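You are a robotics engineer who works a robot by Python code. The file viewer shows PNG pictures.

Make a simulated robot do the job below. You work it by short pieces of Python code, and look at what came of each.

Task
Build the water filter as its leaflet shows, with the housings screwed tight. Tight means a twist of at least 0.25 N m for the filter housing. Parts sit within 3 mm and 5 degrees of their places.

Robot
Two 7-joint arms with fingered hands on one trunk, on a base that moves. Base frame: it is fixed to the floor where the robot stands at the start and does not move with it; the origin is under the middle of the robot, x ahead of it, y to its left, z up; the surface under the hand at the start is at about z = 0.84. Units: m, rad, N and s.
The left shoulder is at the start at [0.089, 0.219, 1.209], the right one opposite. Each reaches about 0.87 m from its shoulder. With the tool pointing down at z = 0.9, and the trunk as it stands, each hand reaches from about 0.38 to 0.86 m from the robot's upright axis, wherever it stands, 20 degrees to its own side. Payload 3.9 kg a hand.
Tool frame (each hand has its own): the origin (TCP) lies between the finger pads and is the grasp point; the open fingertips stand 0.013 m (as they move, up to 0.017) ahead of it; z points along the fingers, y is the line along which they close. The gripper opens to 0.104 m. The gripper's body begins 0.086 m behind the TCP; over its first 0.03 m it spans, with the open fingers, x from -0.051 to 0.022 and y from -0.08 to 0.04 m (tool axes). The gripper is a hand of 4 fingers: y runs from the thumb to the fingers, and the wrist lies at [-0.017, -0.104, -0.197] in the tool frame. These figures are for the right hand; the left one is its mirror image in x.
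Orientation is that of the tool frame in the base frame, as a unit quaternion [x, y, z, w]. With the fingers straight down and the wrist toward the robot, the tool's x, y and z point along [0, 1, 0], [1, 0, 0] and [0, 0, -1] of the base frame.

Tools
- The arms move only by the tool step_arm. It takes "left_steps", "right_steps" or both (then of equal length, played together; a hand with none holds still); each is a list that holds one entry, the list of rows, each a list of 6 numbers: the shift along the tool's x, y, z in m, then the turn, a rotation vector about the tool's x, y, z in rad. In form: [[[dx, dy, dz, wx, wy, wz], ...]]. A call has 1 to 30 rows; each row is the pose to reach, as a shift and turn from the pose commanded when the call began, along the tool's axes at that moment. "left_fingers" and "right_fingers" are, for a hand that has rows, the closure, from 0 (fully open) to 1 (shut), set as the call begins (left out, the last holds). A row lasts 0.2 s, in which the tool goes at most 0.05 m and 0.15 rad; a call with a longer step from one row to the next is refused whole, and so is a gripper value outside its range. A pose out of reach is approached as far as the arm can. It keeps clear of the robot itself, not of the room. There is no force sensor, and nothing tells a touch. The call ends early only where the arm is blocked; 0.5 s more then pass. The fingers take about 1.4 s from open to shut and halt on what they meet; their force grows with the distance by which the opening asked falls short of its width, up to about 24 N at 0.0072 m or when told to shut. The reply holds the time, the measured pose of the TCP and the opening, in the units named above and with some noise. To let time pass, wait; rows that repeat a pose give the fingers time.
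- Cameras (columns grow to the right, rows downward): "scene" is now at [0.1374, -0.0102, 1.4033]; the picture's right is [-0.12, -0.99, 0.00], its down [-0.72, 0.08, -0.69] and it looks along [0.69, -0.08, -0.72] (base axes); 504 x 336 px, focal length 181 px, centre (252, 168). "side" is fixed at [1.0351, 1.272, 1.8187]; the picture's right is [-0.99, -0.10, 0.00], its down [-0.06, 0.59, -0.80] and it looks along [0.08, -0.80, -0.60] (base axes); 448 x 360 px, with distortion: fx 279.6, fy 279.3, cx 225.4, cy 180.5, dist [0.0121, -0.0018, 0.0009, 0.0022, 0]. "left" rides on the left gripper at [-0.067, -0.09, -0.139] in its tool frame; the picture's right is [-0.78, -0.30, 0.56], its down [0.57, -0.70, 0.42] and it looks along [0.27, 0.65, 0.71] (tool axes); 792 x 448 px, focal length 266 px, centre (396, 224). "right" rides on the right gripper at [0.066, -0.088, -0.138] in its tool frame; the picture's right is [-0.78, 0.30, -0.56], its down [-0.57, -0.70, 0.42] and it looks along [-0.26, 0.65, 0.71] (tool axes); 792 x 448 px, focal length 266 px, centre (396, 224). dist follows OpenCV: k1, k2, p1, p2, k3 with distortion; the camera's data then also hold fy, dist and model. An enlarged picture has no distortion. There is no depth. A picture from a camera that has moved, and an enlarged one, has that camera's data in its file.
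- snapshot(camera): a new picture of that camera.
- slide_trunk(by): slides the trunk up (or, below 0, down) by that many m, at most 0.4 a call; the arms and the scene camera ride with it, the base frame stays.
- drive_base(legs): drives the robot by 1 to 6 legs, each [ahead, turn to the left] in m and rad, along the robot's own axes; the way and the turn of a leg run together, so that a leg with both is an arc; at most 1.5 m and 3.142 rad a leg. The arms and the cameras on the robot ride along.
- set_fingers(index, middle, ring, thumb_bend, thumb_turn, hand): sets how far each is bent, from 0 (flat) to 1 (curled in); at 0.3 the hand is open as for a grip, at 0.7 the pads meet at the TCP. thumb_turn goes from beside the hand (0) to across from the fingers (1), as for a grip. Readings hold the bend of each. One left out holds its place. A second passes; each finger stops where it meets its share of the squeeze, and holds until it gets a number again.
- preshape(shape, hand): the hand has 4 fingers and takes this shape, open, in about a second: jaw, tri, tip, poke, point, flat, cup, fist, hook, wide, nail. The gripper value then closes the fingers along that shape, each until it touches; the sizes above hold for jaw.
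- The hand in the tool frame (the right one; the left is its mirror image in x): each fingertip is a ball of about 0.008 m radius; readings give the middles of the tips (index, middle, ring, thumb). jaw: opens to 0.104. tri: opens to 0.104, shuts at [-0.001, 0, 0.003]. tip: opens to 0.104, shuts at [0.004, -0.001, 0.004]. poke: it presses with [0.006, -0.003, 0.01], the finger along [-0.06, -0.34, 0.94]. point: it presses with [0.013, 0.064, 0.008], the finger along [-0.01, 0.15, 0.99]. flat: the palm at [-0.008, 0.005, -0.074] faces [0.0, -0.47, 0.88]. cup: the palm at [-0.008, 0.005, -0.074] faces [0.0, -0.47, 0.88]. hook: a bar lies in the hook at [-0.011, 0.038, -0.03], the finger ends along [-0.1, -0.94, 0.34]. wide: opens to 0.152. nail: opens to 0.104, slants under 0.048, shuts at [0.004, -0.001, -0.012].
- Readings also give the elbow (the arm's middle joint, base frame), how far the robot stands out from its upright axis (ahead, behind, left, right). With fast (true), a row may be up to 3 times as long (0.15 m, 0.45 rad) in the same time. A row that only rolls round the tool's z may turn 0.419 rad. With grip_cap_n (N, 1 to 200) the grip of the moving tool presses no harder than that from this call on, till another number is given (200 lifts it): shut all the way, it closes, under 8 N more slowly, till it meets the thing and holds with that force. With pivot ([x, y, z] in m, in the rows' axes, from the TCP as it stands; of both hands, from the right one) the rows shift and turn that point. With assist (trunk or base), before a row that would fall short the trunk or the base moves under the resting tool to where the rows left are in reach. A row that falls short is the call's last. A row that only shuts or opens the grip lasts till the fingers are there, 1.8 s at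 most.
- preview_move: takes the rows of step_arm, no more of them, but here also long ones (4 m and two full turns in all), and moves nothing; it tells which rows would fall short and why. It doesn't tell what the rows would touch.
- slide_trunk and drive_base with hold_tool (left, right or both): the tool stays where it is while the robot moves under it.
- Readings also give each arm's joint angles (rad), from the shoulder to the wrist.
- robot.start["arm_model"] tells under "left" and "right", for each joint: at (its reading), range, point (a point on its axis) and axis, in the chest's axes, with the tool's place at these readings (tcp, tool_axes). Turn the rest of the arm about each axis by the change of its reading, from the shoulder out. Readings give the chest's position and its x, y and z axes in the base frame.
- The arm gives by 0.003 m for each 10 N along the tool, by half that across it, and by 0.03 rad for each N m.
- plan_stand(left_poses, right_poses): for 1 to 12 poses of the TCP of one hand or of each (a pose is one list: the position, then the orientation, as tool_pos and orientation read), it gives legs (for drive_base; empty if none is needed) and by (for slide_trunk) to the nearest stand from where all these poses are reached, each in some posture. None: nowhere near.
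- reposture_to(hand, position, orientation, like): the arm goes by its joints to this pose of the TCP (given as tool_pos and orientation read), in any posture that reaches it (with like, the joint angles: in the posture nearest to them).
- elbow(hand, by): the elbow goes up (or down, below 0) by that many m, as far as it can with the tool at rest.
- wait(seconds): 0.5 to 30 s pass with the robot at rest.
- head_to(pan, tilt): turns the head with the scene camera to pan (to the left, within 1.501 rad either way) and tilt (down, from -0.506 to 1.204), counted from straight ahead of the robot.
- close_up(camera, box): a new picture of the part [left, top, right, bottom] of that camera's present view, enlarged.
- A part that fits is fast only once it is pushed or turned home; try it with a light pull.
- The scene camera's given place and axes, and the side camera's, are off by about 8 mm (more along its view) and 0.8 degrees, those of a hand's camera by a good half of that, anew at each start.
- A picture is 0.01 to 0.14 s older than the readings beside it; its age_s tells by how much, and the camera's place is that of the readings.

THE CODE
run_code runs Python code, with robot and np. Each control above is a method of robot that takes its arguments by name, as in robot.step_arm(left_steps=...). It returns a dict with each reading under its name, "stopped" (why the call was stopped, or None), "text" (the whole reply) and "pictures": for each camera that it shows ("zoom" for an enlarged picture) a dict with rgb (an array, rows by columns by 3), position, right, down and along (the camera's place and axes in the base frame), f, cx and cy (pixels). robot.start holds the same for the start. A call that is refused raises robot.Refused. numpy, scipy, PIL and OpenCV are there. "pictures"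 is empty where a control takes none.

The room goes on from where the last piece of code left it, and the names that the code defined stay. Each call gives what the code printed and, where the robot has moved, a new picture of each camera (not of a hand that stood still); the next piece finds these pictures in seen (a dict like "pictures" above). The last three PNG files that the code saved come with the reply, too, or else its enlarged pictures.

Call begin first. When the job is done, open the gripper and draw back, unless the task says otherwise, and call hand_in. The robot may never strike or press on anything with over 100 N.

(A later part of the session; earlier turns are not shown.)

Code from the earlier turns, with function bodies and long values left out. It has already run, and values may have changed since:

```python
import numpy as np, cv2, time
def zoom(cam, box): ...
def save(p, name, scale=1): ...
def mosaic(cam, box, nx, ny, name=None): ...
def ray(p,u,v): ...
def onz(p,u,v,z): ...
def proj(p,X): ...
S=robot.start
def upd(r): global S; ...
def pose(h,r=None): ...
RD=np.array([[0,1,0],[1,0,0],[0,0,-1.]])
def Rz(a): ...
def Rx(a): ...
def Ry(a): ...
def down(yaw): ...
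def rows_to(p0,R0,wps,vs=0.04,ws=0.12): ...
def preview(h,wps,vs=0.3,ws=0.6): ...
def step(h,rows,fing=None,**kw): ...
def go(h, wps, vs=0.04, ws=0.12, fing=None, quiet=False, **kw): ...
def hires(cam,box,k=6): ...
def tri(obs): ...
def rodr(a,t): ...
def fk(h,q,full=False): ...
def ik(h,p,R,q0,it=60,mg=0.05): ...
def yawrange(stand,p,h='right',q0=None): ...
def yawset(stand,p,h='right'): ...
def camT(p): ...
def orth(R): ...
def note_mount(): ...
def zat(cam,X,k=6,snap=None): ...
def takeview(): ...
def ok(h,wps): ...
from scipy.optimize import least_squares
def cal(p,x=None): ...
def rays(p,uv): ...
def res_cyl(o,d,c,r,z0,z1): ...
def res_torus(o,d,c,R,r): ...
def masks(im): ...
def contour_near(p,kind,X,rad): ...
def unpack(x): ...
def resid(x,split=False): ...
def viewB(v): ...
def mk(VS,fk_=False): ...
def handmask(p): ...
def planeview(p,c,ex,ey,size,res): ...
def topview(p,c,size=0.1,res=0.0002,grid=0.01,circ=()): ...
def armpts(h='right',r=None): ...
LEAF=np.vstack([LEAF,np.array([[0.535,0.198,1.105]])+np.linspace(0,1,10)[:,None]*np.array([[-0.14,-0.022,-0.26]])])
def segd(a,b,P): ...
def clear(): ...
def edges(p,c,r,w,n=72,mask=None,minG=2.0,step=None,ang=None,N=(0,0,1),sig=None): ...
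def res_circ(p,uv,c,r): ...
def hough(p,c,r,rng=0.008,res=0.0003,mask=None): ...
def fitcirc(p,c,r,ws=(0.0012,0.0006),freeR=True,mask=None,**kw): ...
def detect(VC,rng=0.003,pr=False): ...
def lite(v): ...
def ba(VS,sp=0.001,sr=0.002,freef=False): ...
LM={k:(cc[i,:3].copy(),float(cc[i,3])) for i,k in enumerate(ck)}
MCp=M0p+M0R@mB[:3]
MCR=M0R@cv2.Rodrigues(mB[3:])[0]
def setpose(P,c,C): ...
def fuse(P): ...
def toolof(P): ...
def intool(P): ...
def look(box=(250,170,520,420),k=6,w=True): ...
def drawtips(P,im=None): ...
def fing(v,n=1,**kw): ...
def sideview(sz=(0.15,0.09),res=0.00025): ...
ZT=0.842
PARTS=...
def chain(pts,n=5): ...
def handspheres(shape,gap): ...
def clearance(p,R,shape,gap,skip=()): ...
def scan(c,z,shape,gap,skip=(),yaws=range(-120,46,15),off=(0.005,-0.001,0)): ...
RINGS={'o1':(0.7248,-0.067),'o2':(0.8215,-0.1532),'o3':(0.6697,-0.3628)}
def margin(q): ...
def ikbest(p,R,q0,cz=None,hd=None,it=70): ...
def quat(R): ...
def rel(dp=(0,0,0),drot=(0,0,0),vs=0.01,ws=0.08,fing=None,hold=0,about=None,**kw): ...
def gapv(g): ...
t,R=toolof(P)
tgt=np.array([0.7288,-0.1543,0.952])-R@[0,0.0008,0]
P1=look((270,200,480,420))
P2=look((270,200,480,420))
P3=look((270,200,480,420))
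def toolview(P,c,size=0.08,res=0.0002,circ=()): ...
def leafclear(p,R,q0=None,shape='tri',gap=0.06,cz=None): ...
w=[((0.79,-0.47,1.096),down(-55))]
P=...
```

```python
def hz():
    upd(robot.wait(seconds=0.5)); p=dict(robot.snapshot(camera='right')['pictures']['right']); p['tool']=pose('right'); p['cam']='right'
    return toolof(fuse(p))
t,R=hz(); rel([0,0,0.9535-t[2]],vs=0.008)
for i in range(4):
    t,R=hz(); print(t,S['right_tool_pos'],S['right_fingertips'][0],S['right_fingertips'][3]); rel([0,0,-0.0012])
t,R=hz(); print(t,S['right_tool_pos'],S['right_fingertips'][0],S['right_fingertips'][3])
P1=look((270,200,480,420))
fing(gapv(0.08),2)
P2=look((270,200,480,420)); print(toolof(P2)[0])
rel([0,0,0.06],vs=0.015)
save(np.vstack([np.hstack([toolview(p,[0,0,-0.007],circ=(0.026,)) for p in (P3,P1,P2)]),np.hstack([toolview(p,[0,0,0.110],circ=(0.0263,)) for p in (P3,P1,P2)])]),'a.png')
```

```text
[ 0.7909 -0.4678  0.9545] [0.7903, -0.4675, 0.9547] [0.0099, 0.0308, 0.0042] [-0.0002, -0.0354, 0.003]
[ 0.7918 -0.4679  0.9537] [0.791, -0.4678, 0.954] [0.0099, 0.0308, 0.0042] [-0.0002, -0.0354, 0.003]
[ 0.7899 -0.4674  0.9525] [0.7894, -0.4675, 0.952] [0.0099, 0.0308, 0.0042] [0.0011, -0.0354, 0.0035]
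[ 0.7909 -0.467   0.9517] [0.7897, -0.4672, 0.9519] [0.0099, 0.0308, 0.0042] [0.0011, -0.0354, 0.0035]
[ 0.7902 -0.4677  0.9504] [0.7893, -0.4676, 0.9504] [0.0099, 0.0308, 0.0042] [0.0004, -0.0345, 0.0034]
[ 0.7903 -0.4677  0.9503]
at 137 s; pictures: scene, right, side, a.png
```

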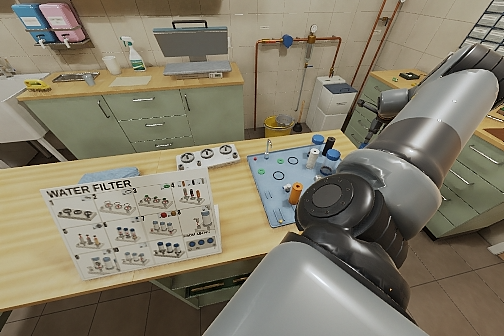

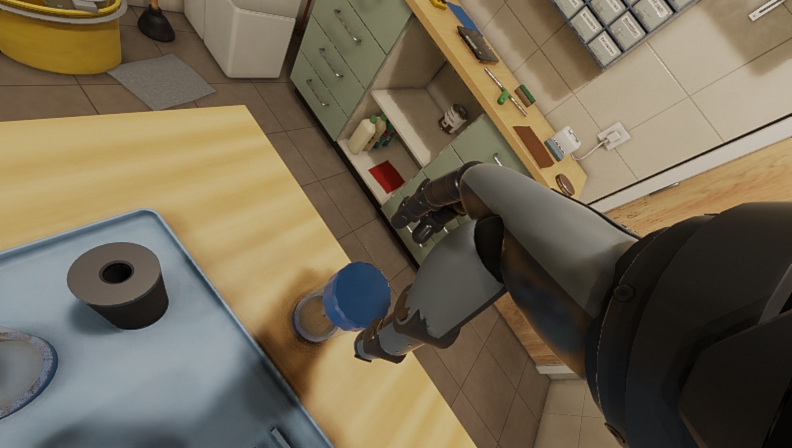

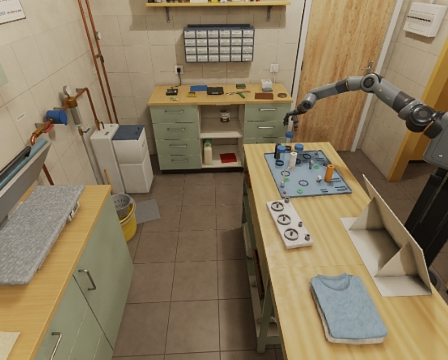

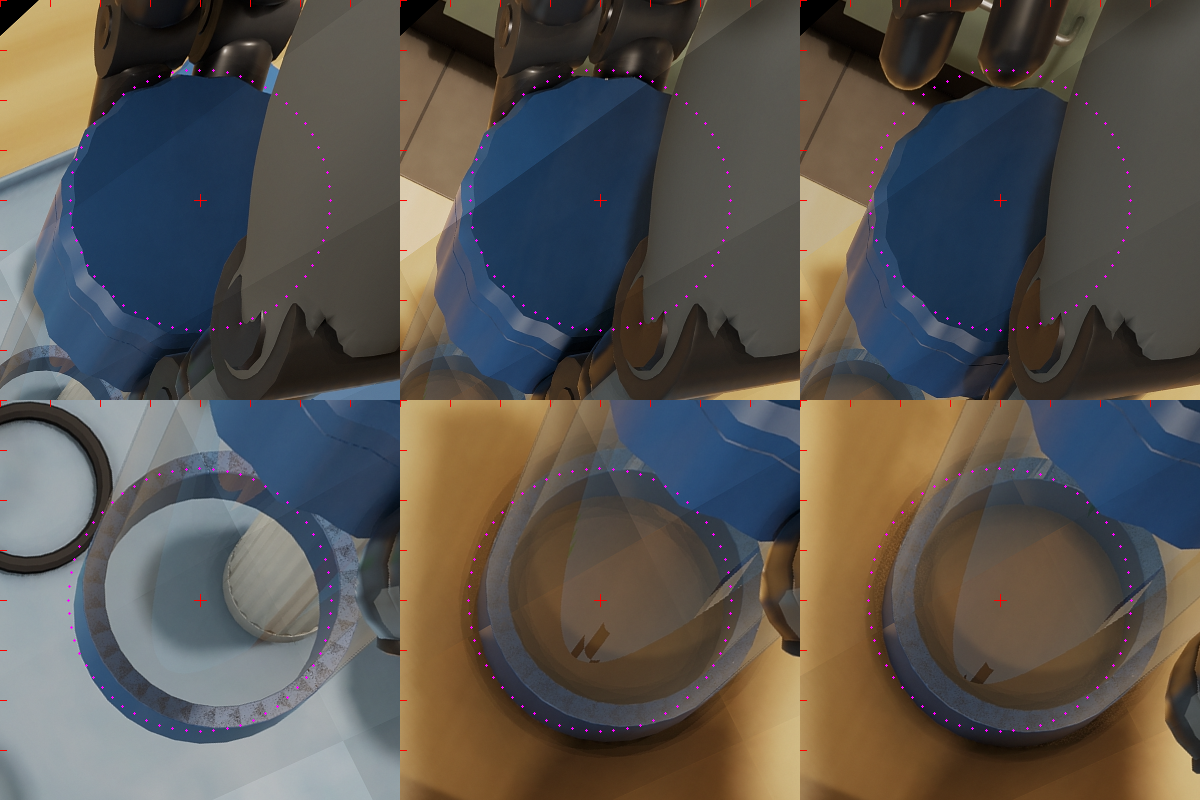

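```python
PARTS['h1']=[0.787,-0.468,0.029,0.956]
def fitring(P,c,rng=0.005):
    c=np.array(c,float)
    # dark annulus correlation
    res=0.0003; sz=2*(0.027+rng)+0.004
    im=planeview(P,c,(1,0,0),(0,1,0),sz,res).astype(np.float32); g=np.log(im[...,2]+15)
    n=g.shape[0]; k=int(rng/res); acc=np.zeros((2*k+1,2*k+1))
    def at(r,a):
        u=int(round(n/2-0.5+r/res*np.cos(a))); v=int(round(n/2-0.5+r/res*np.sin(a))); return g[v-k:v+k+1,u-k:u+k+1]
    for a in np.radians(np.arange(0,360,5)):
        acc+=np.clip(at(0.0277,a)-at(0.0255,a),0,0.6)+np.clip(at(0.0205,a)-at(0.0227,a),0,0.6)
    j,i=np.unravel_index(acc.argmax(),acc.shape); c=c+[(i-k)*res,(j-k)*res,0]
    ro,ri=0.0265,0.0217
    for w in (0.0009,0.0005):
        a=edges(P,c,ro,w,minG=6); b=edges(P,c,ri,w,minG=6)
        f=lambda x: np.r_[res_circ(P,a,[x[0],x[1],c[2]],x[2])*1000,res_circ(P,b,[x[0],x[1],c[2]],x[3])*1000]
        s=least_squares(f,[c[0],c[1],ro,ri],loss='cauchy',f_scale=0.2,x_scale=0.001); c[:2]=s.x[:2]; ro,ri=s.x[2:]
    return c,ro,ri,(np.abs(f(s.x))<0.4).sum()
def mid(P=None):
    tp=np.array(S['right_fingertips']); return (tp[0]+tp[3])/2
go('right',((0.79,-0.47,1.04),down(-55)),vs=0.03)
upd(robot.preshape(shape='nail',hand='right')); fing(0.52,1,grip_cap_n=5)
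R=down(-40); p=np.array([*RINGS['o1'],0])-R@[0.005,-0.001,0]
w=[((p[0],p[1],1.03),R),((p[0],p[1],0.88),R)]
if ok('right',w):
    go('right',w[0]); print(clear()); go('right',w[1],vs=0.025); print(clear())
    P=look((290,170,480,400)); f=fitring(P,[*RINGS['o1'],ZT+0.002]); print(f,P['tips'],P['gap'])
    save(np.hstack([cv2.resize(drawtips(P),(413,500),interpolation=cv2.INTER_AREA),topview(P,f[0],0.1,0.0002,circ=f[1:3])]),'a.png')
```

```text
right at [ 0.7901 -0.4708  1.0394] err mm [ 0.1 -0.8 -0.6] deg [-0.11 -0.03 -0.2 ] gap 0.081 t 138.3
right at [ 0.7223 -0.0705  1.0312] err mm [-0.1  1.   1.2] deg [0.   0.   0.16] gap 0.0499 t 143.8
elbow [ 0.438 -0.233  1.408] leaf 0.263 q [0.653, 2.164, -1.073, 1.955, -1.874, 1.147, -1.34]
right at [ 0.7212 -0.0722  0.8795] err mm [-1.2 -0.7 -0.5] deg [0.16 0.2  0.31] gap 0.0499 t 145.8
elbow [ 0.495 -0.216  1.324] leaf 0.236 q [0.499, 1.813, -1.154, 1.798, -2.19, 1.058, -1.087]
(array([ 0.7251, -0.0663,  0.844 ]), np.float64(0.02668973944495916), np.float64(0.02114287073767336), np.int64(113)) [[ 0.01    0.0321 -0.0107]
 [-0.0107 -0.0039 -0.046 ]
 [-0.0304 -0.0071 -0.0535]
 [ 0.0001 -0.0337 -0.0119]] 0.0499
at 146 s; pictures: scene, right, side, a.png
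```

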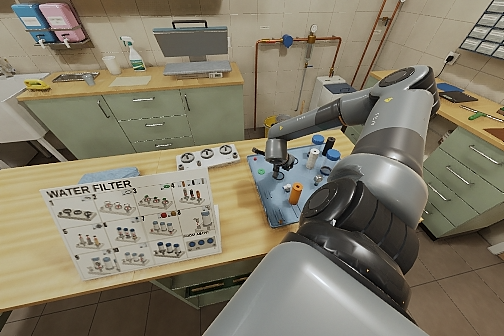

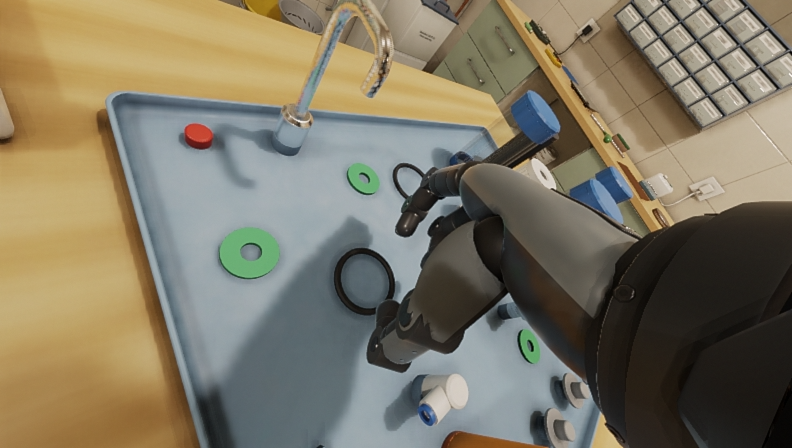

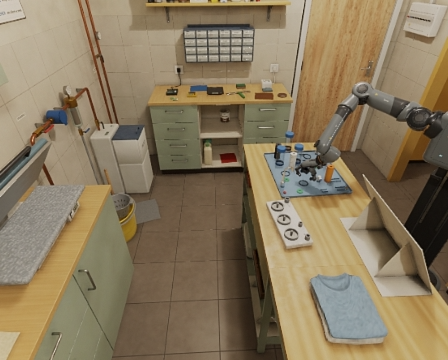

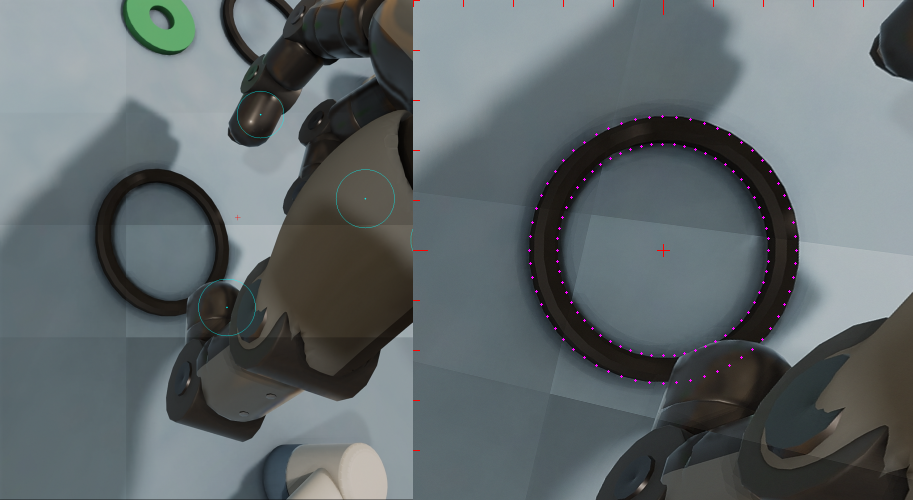

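```python
t,R=toolof(P); d=f[0]-(t+R@[0.0055,-0.0008,0]); print(d)
rel([d[0],d[1],ZT+0.006-t[2]],vs=0.012)
P=look((290,170,480,400)); f=fitring(P,[*RINGS['o1'],ZT+0.002]); t,R=toolof(P); print(f,R.T@(f[0]-t),t)
d=f[0]-(t+R@[0.0055,-0.0008,0])
rel([d[0],d[1],ZT+0.0-t[2]])
for i in range(5):
    t,R=hz(); print(t,S['right_tool_pos'],S['right_fingertips'][0],S['right_fingertips'][3],S['right_finger_gap']); rel([0,0,-0.0012])
t,R=hz(); print(t,S['right_tool_pos'],S['right_fingertips'][0],S['right_fingertips'][3],S['right_finger_gap'])
P1=look((330,190,460,350)); f=fitring(P1,[*RINGS['o1'],ZT+0.002]); t,R=toolof(P1); print(f,R.T@(f[0]-t),t)
save(drawtips(P1),'a.png',0.8)
```

```text
[ 0.0008  0.0008 -0.0359]
(array([ 0.7245, -0.0659,  0.844 ]), np.float64(0.026486882040700897), np.float64(0.021122424304004343), np.int64(90)) [ 0.0064 -0.0021  0.0052] [ 0.7221 -0.0723  0.8492]
[ 0.7213 -0.0711  0.842 ] [0.7203, -0.0705, 0.8422] [0.01, 0.0321, -0.0107] [0.0001, -0.0337, -0.0119] 0.0496
[ 0.7224 -0.0698  0.8406] [0.7212, -0.07, 0.8403] [0.0097, 0.0324, -0.0112] [0.0001, -0.0337, -0.0119] 0.0495
[ 0.7221 -0.0697  0.8405] [0.7209, -0.0698, 0.8402] [0.0097, 0.0324, -0.0112] [0.0001, -0.0337, -0.0119] 0.0494
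[ 0.7224 -0.07    0.8408] [0.7213, -0.07, 0.8402] [0.0094, 0.0316, -0.0111] [0.0005, -0.0327, -0.0121] 0.0498
[ 0.7223 -0.07    0.8407] [0.7212, -0.0699, 0.8402] [0.0094, 0.0316, -0.0111] [0.0005, -0.0327, -0.0121] 0.0498
[ 0.7223 -0.0699  0.8405] [0.7211, -0.0699, 0.8399] [0.0094, 0.0316, -0.0111] [0.0005, -0.0327, -0.0121] 0.0494
(array([ 0.7233, -0.0649,  0.844 ]), np.float64(0.02683097500445929), np.float64(0.021960959635693403), np.int64(83)) [ 0.0047 -0.0022 -0.0032] [ 0.722  -0.07    0.8408]
at 154 s; pictures: scene, right, side, a.png
```

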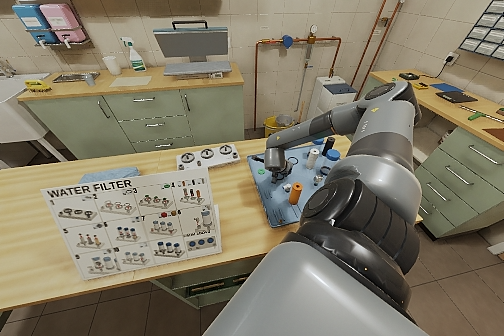

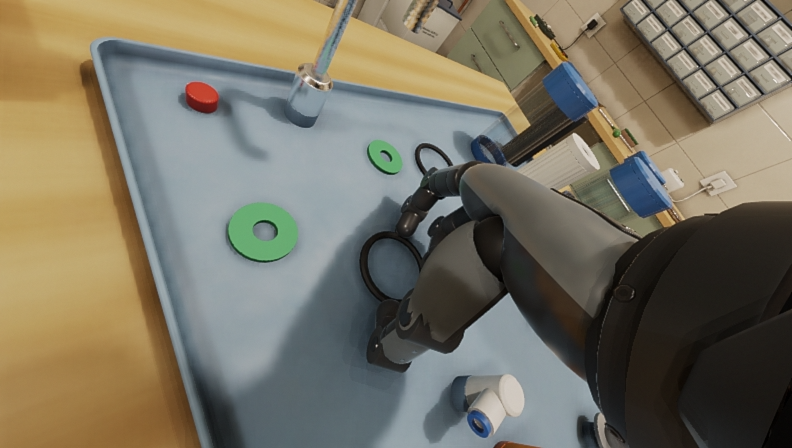

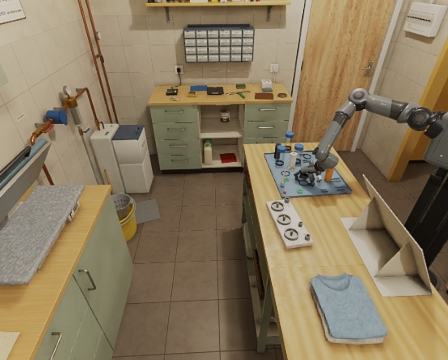

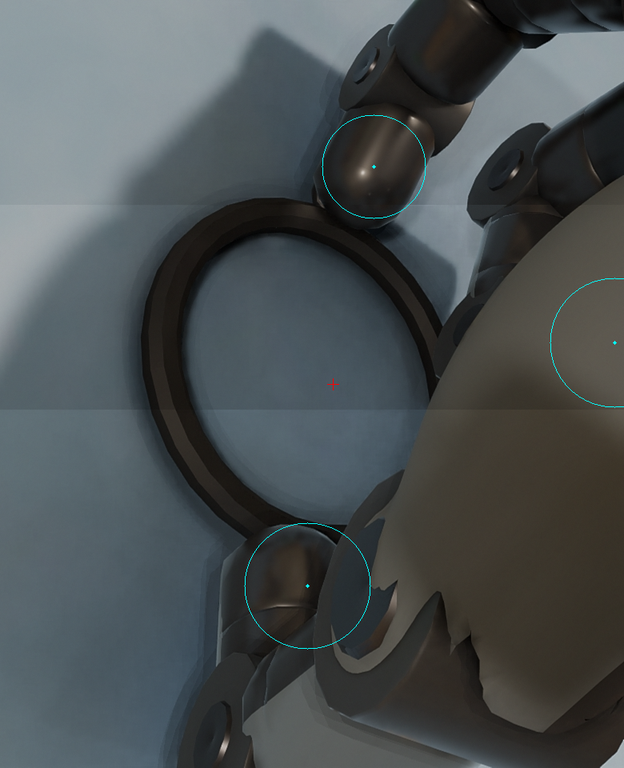

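```python
rel([0,0,0.0033]); print(hz()[0])
fing(1.0,3,grip_cap_n=5); print(S['right_finger_gap'],S['right_fingertips'],S['right_tool_pos'])
P1=look((330,190,460,350))
rel([0,0,0.024],vs=0.006); print(S['right_finger_gap'],S['right_fingertips'],S['right_tool_pos'])
P2=look((330,190,460,350))
save(np.hstack([drawtips(P1),drawtips(P2)]),'a.png',0.7)
```

```text
[ 0.7218 -0.0704  0.8425]
0.0462 [[0.0101, 0.0316, -0.011], [-0.0105, -0.0028, -0.0497], [-0.0292, -0.007, -0.0579], [0.0, -0.031, -0.013]] [0.7193, -0.0696, 0.841]
0.0464 [[0.0101, 0.0316, -0.011], [-0.0107, -0.0016, -0.056], [-0.0301, -0.0039, -0.0632], [0.0004, -0.0316, -0.013]] [0.7202, -0.0692, 0.8615]
at 159 s; pictures: scene, right, side, a.png
```

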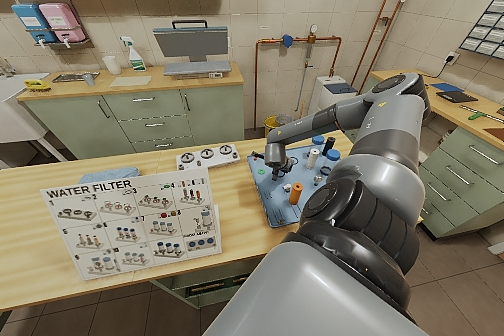

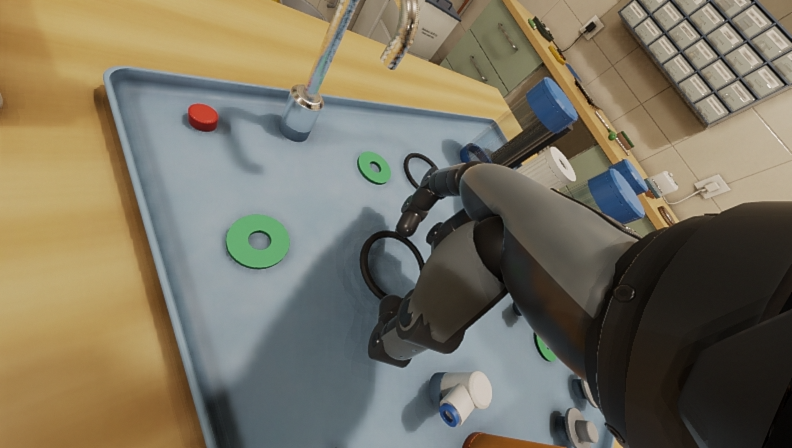

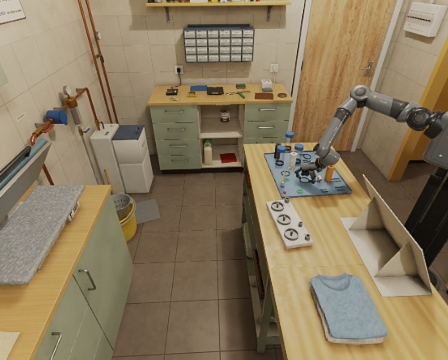

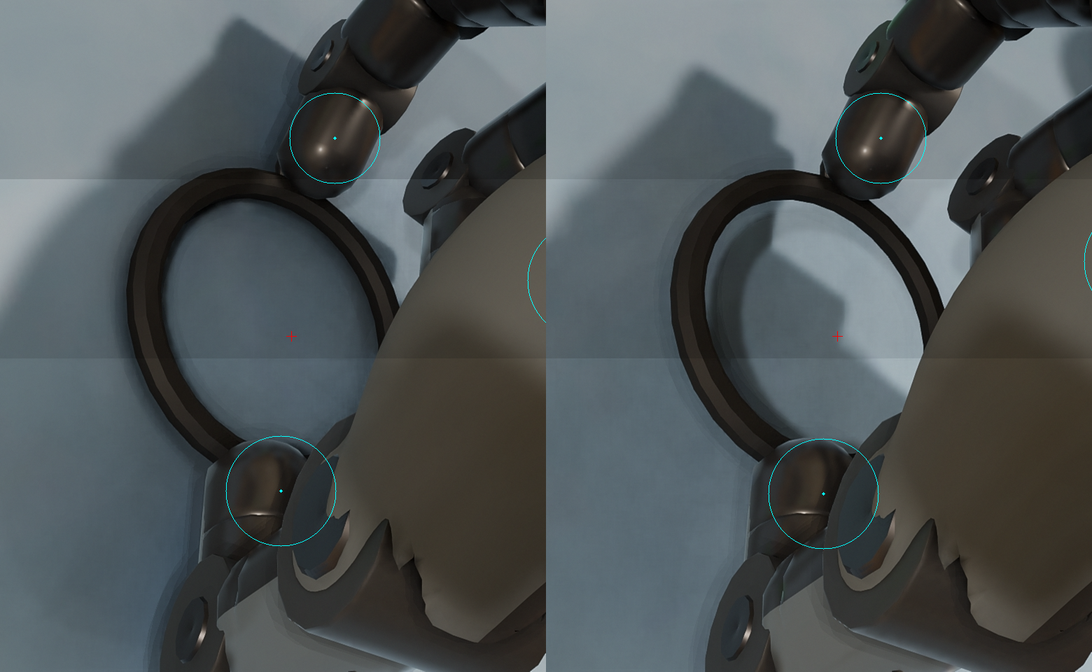

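```python
def intw(P): return setpose(P,RD@MCp,RD@MCR)   # tool at origin, yaw 0, z up
def hmask(P,extra=None):
    H,W=P['rgb'].shape[:2]; k=P['f']/266.2; T=intool(P); m=np.full((H,W),255,np.uint8)
    poly=np.array([[410,180],[470,150],[560,170],[792,190],[792,448],[590,448],[500,310],[440,352],[392,325],[420,255]],float)
    cv2.fillPoly(m,[((poly-[396,224])*k+[P['cx'],P['cy']]).astype(np.int32)],0)
    Hs=handspheres(S['right_shape'],P['gap'])[:30]
    if extra is not None: Hs=np.vstack([Hs,extra])
    for x in Hs:
        u=proj(T,x[:3])[0]; cv2.circle(m,(int(u[0]),int(u[1])),int((x[3]+0.001)/((x[:3]-MCp)@MCR[:,2])*P['f']),0,-1)
    return m
USE=['s1','s2','s3','in','gp','out']
def refine(P,use=None,extra=None,pr=True,ws=(0.0018,0.0009,0.0005)):
    use=use or USE; m=hmask(P,extra); H,W=m.shape; P0=P; x=np.zeros(6); L=lite(P)
    if 'f32' not in P: P['f32']=cv2.GaussianBlur(np.sqrt(P['rgb'].astype(np.float32)*255),(0,0),0.7)
    c0,C0=camT(P)
    def pos(x,B=L): return setpose(B,c0+x[:3],cv2.Rodrigues(x[3:6].copy())[0]@C0)
    for w in ws:
        Q=pos(x,P); ob=[]
        for k in use:
            c,r=LM[k]
            if (c-c0)@C0[:,2]<0.05: continue
            uv=edges(Q,c,r,w,mask=m,n=90 if r>0.02 else 48,sig=w*0.8)
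            if len(uv)>8: ob.append((k,uv))
        if not ob: print('no landmarks'); return P
        def f(x,raw=False):
            q=pos(x); e=np.concatenate([res_circ(q,uv,*LM[k]) for k,uv in ob])/0.00012
            if raw: return e
            return np.r_[np.sign(e)*np.sqrt(2*np.log1p(e*e/2))*0.5,x[:3]/0.001,x[3:]/0.0015]
        x=least_squares(f,x,x_scale=0.001).x
    e=f(x,True); Q=pos(x,P); Q['inl']=(np.abs(e)<2).mean()
    if pr: print('refine',(x[:3]*1000).round(1),np.degrees(x[3:]).round(2),[(k,len(u)) for k,u in ob],'inl %.2f'%Q['inl'])
    return Q
HELD=fitring(intw(P2),[-0.001,0.005,0.003]); print(HELD)
hc=RD@HELD[0]; print(hc)
rel([0,0,0.15],vs=0.03)
R=down(-15); p=LM['s3'][0]-R@hc
w=[((p[0]-0.06,p[1]-0.05,1.01),R),((p[0],p[1],0.96),R),((p[0],p[1],0.905),R)]
if ok('right',w):
    go('right',w,vs=0.03,ws=0.1); print(clear())
    P=refine(look((60,120,480,400),5))
    t,R=toolof(P); h=fitring(intw(P),RD@hc); print(h); print('ring-socket',(t+R@RD@h[0]-LM['s3'][0])*1000)
    save(P,'a.png',0.5)
```

```text
(array([-0.0012,  0.005 ,  0.003 ]), np.float64(0.026773375086265178), np.float64(0.02154717284003757), np.int64(66))
[ 0.005  -0.0012 -0.003 ]
right at [0.8844 0.1809 0.9041] err mm [-1.9  1.6 -0.9] deg [-0.23  0.11 -0.11] gap 0.0464 t 163.6
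elbow [ 0.558 -0.045  1.214] leaf 0.190 q [0.934, 1.065, -1.023, 0.873, -2.281, 1.068, -1.892]
refine [-0.2  0.1 -0.7] [-0.14 -0.06 -0.07] [('s2', 90), ('s3', 64), ('out', 10)] inl 0.96
(array([-0.0011,  0.0056,  0.003 ]), np.float64(0.025922186355378903), np.float64(0.02123498214075296), np.int64(65))
ring-socket [-0.8255  1.2504 27.9917]
at 164 s; pictures: scene, right, side, a.png
```

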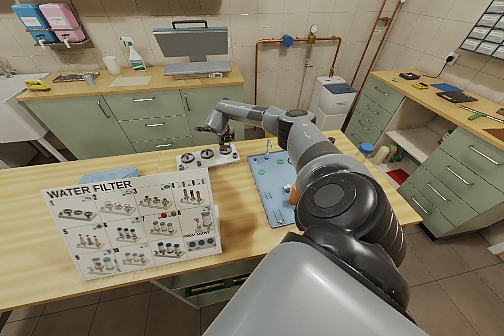

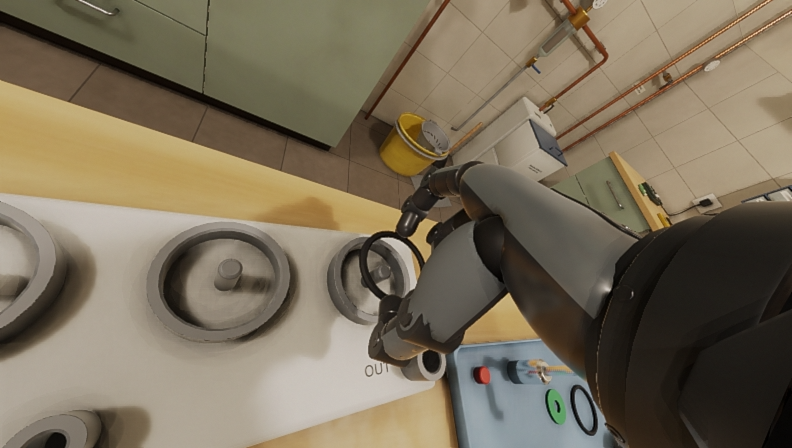

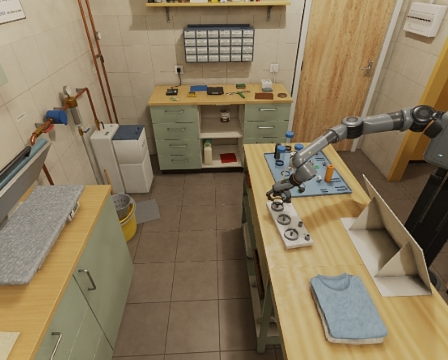

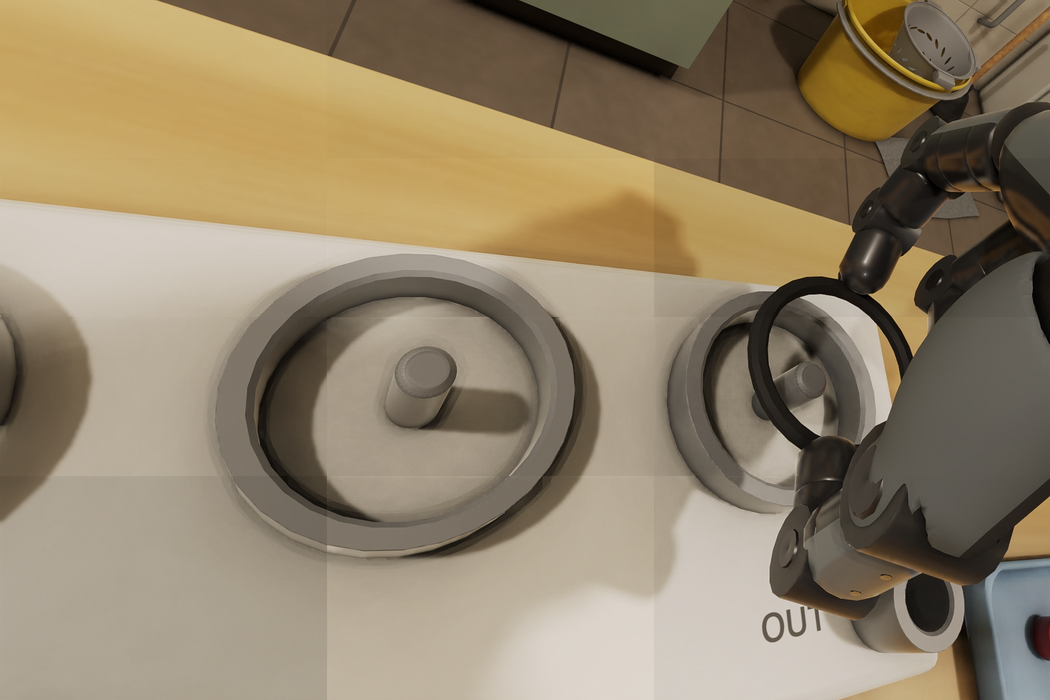

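```python
def servo_ring(k,z,box=(60,120,480,400)):
    global P
    P=refine(look(box,5)); t,R=toolof(P); h=fitring(intw(P),RD@hc,0.002)
    e=t+R@RD@h[0]-LM[k][0]; print('held',h,'err mm',(e*1000).round(2),'tcp z %.4f'%t[2])
    if z is not None: rel([-e[0],-e[1],z-t[2]],vs=0.008)
    return e
e=t+R@RD@h[0]-LM['s3'][0]
rel([-e[0],-e[1],0.882-t[2]],vs=0.008)
servo_ring('s3',0.878)
servo_ring('s3',None)
save(topview(P,LM['s3'][0]+[0,0,0.002],0.1,0.0002,circ=(0.0265,0.0327)),'a.png')
```

```text
refine [-0.1  0.4 -0.4] [-0.07 -0.   -0.07] [('s2', 90), ('s3', 49), ('out', 13)] inl 0.96
held (array([-0.0018,  0.0057,  0.003 ]), np.float64(0.02640540882255827), np.float64(0.02100448955653961), np.int64(84)) err mm [-1.16 -1.24  6.94] tcp z 0.8820
refine [ 0.3  0.8 -0.3] [-0.06 -0.03 -0.1 ] [('s2', 90), ('s3', 50), ('out', 16)] inl 0.96
held (array([-0.0012,  0.0055,  0.003 ]), np.float64(0.026054577863186587), np.float64(0.021369547282459683), np.int64(78)) err mm [ 0.91 -0.96  4.14] tcp z 0.8792
at 167 s; pictures: scene, right, side, a.png
```

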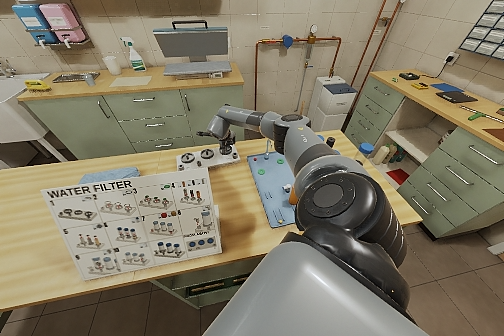

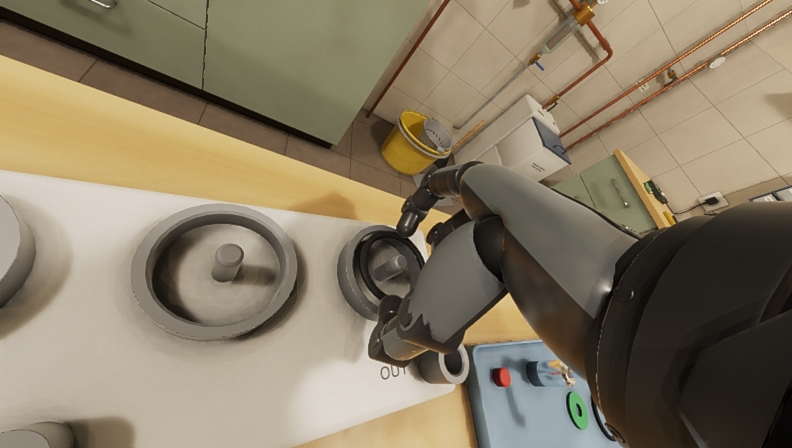

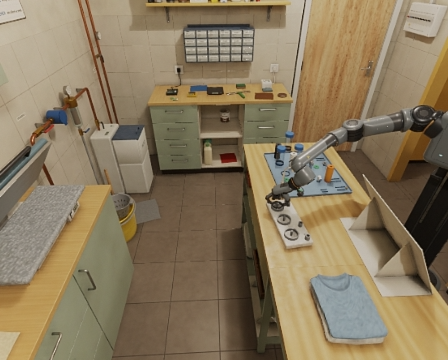

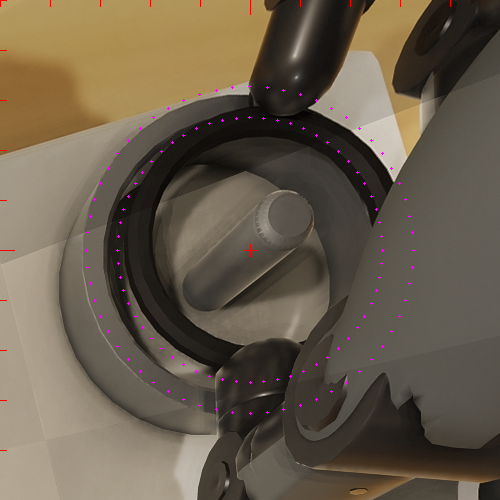

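```python
rel([-0.0007,0.0008,-0.0017])
e=servo_ring('s3',None)
for i in range(3):
    if np.linalg.norm(e[:2])<0.0008: break
    rel([-e[0]*0.7,-e[1]*0.7,0]); e=servo_ring('s3',None)
fing(gapv(0.051),2); print(S['right_finger_gap'])
P1=look((310,190,460,350))
rel([0,0,0.04],vs=0.01)
P2=refine(look((60,120,480,400),5))
save(np.hstack([topview(p,LM['s3'][0],0.1,0.0002) for p in (P,P1,P2)]),'a.png')
```

```text
refine [-0.6  0.2  0.5] [-0.1  -0.05 -0.07] [('s2', 90), ('s3', 47), ('out', 15)] inl 0.97
held (array([-0.0023,  0.0055,  0.003 ]), np.float64(0.02673239211104579), np.float64(0.021152913628957597), np.int64(76)) err mm [-0.67 -0.3   3.46] tcp z 0.8785
0.0512
refine [ 0.1 -0.2 -0.8] [-0.08 -0.02 -0.1 ] [('s2', 90), ('s3', 72), ('out', 10)] inl 0.95
at 172 s; pictures: scene, right, side, a.png
```

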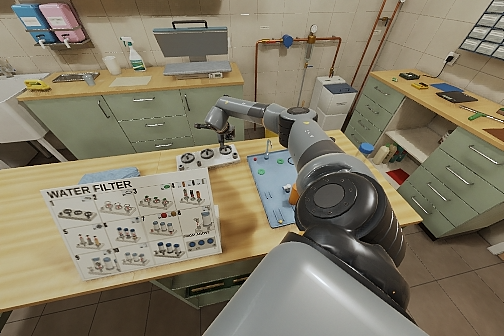

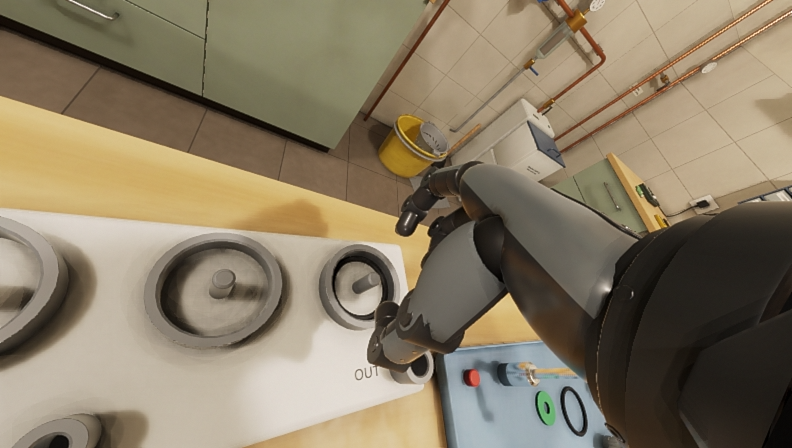

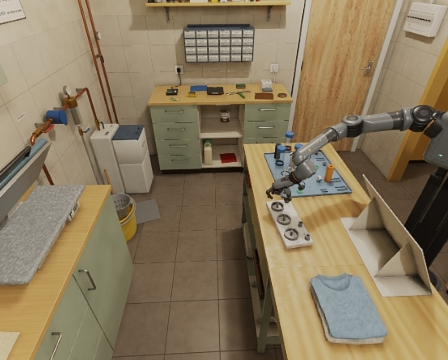

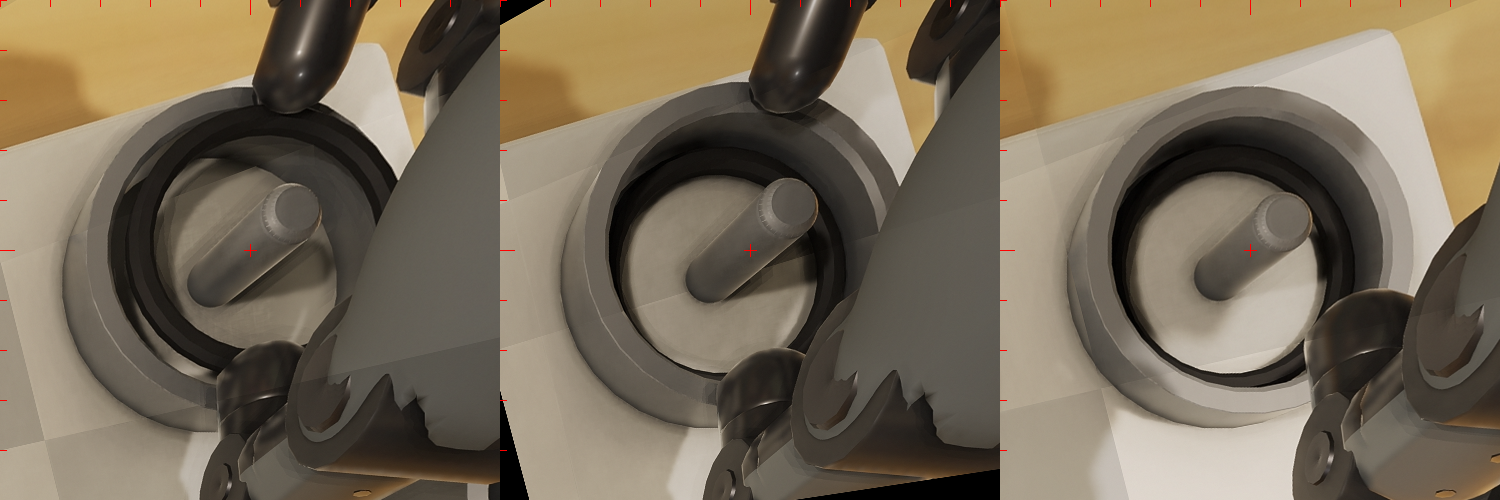

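```python
ims=[topview(P2,[*LM['s3'][0][:2],z],0.08,0.0002,circ=c) for z,c in ((0.866,(0.0215,0.005)),(0.864,(0.0215,0.005)))]
ims.append(topview(P2,[*LM['s2'][0][:2],0.864],0.08,0.0002,circ=(0.027,0.005)))
ims.append(topview(P2,[*LM['s2'][0][:2],0.894],0.08,0.0002,circ=(0.005,)))
scan(RINGS['o2'],ZT-0.001,'nail',0.05,yaws=range(-40,-9,4))
R=down(-25); p=np.array([*RINGS['o2'],0])-R@[0.005,-0.001,0]
fing(0.52,1)
w=[((0.87,0.17,1.02),down(-15)),((p[0],p[1],1.02),R),((p[0],p[1],0.97),R)]
if ok('right',w+[((p[0],p[1],0.84),R)]):
    go('right',w); print(clear())
    P=look((200,120,500,420),4); f=fitring(P,[*RINGS['o2'],ZT+0.002]); print(f,P['tips'],P['gap'])
save(np.hstack(ims),'a.png')
```

```text
-40:-4spout -36:1spout -32:8spout -28:9white -24:10white -20:8white -16:7white -12:6white
right at [ 0.8178 -0.1596  0.9691] err mm [-2.5 -1.4 -0.9] deg [ 0.  0. -0.] gap 0.0505 t 175.9
elbow [ 0.465 -0.23   1.377] leaf 0.379 q [0.473, 2.03, -1.203, 1.508, -1.752, 0.623, -1.838]
(array([ 0.8213, -0.1546,  0.844 ]), np.float64(0.026727812783302104), np.float64(0.02143866475721701), np.int64(144)) [[ 0.0101  0.0317 -0.0097]
 [-0.0111 -0.0034 -0.0461]
 [-0.0293 -0.007  -0.0535]
 [ 0.0002 -0.0331 -0.011 ]] 0.0505
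at 176 s; pictures: scene, right, side, a.png
```

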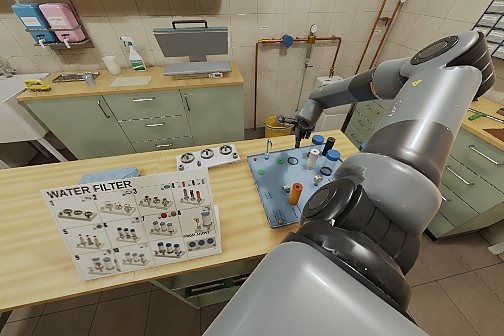

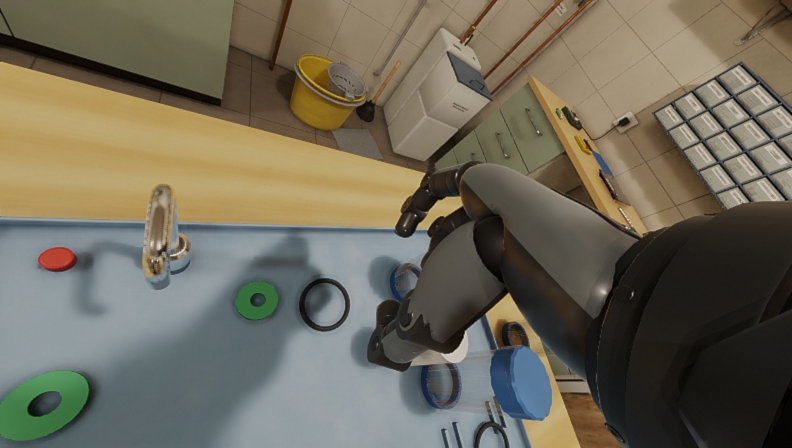

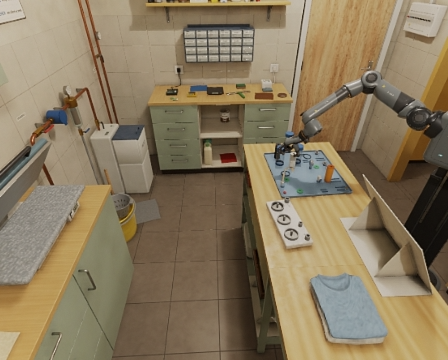

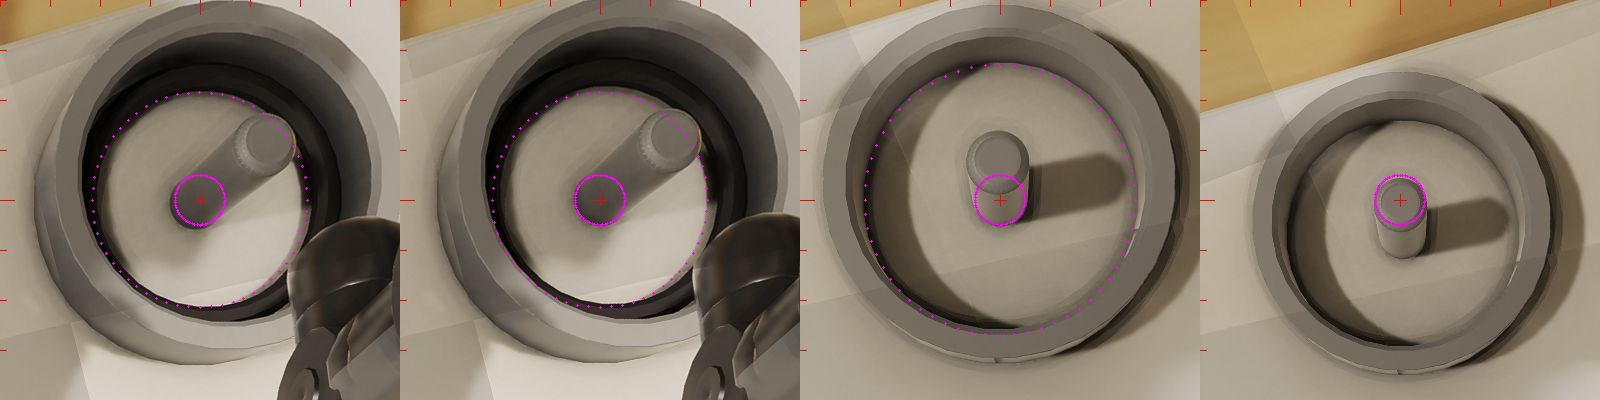

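```python
OFF=np.array([0.0052,-0.0010,0])
t,R=toolof(P); d=f[0]-(t+R@OFF)
rel([d[0],d[1],0]); rel([0,0,0.885-t[2]],vs=0.015)
P=look((290,170,480,400)); f=fitring(P,[*RINGS['o2'],ZT+0.002]); t,R=toolof(P); print(f,R.T@(f[0]-t),t)
a=zat('side',[0.81,-0.15,0.93],5); b=zat('scene',[0.81,-0.15,0.93],5)
save(np.hstack([a['rgb'][:336],b['rgb']]),'a.png',1.5)
```

```text
(array([ 0.8214, -0.1538,  0.844 ]), np.float64(0.0268979546709557), np.float64(0.021145582070165068), np.int64(120)) [ 0.0058 -0.001   0.0429] [ 0.8199 -0.1595  0.8869]
at 179 s; pictures: scene, right, side, a.png
```

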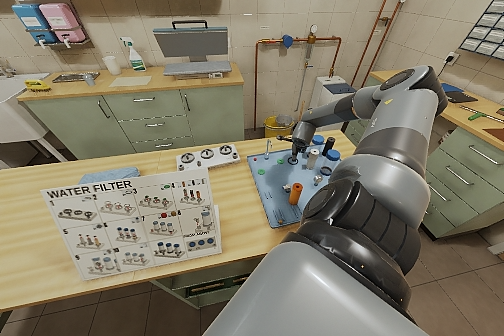

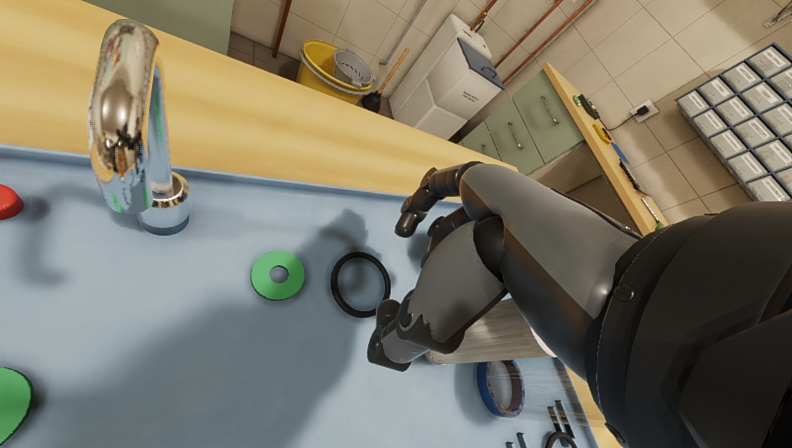

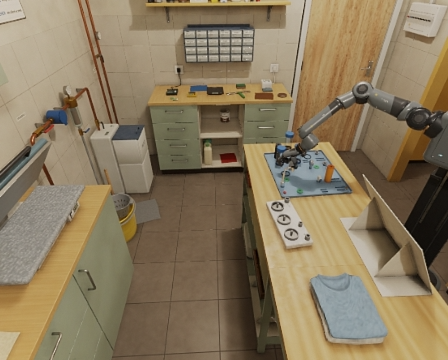

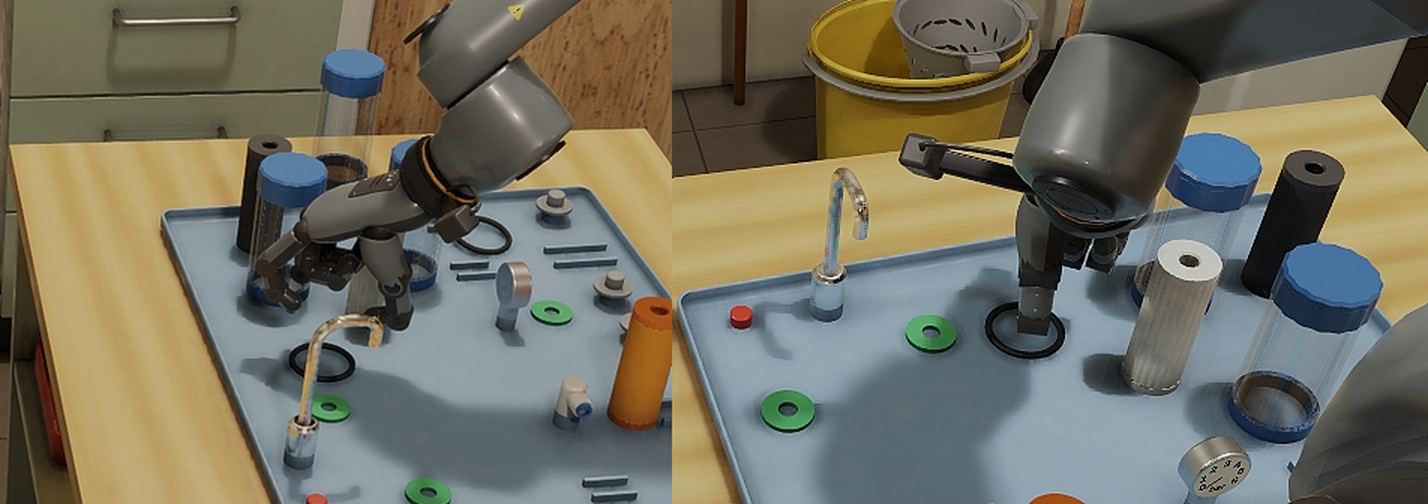

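```python
def pick_final(meas,zc=0.8397,off=None,cap=5):
    """from a hover: align, stand the nails on the tray, shut, lift 24 mm"""
    global P,P1,P2
    off=OFF if off is None else off
    t,R=toolof(P); d=meas(P)-(t+R@off)
    rel([d[0],d[1],0.8495-t[2]],vs=0.012)
    for i in range(3):
        P=look((310,190,470,380)); t,R=toolof(P); d=meas(P)-(t+R@off); print('off mm',(R.T@d*1000).round(1)[:2],'z %.4f'%t[2])
        if np.linalg.norm(d[:2])<0.0012 or i==2: break
        rel([d[0]*0.8,d[1]*0.8,0])
    rel([d[0]*0.5,d[1]*0.5,zc-t[2]],vs=0.005)
    t,R=hz(); print('down z %.4f'%t[2])
    if t[2]>zc+0.0015: rel([0,0,-0.0012]); t,R=hz(); print('down z %.4f'%t[2])
    fing(1.0,3,grip_cap_n=cap); print(S['right_finger_gap'],S['right_fingertips'][0],S['right_fingertips'][3])
    P1=look((330,190,460,350))
    rel([0,0,0.026],vs=0.006); P2=look((330,190,460,350)); print(S['right_finger_gap'],toolof(P1)[0],toolof(P2)[0])
    save(np.hstack([drawtips(P1),drawtips(P2)]),'a.png',0.5)
pick_final(lambda P: fitring(P,[*RINGS['o2'],ZT+0.002])[0])
```

```text
off mm [ 1.  -1.2] z 0.8495
off mm [-0.2 -1. ] z 0.8493
down z 0.8420
down z 0.8416
0.0457 [0.0101, 0.0304, -0.0115] [0.0002, -0.0306, -0.0137]
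0.0459 [ 0.8198 -0.1584  0.8402] [ 0.8191 -0.1576  0.8647]
at 187 s; pictures: scene, right, side, a.png
```

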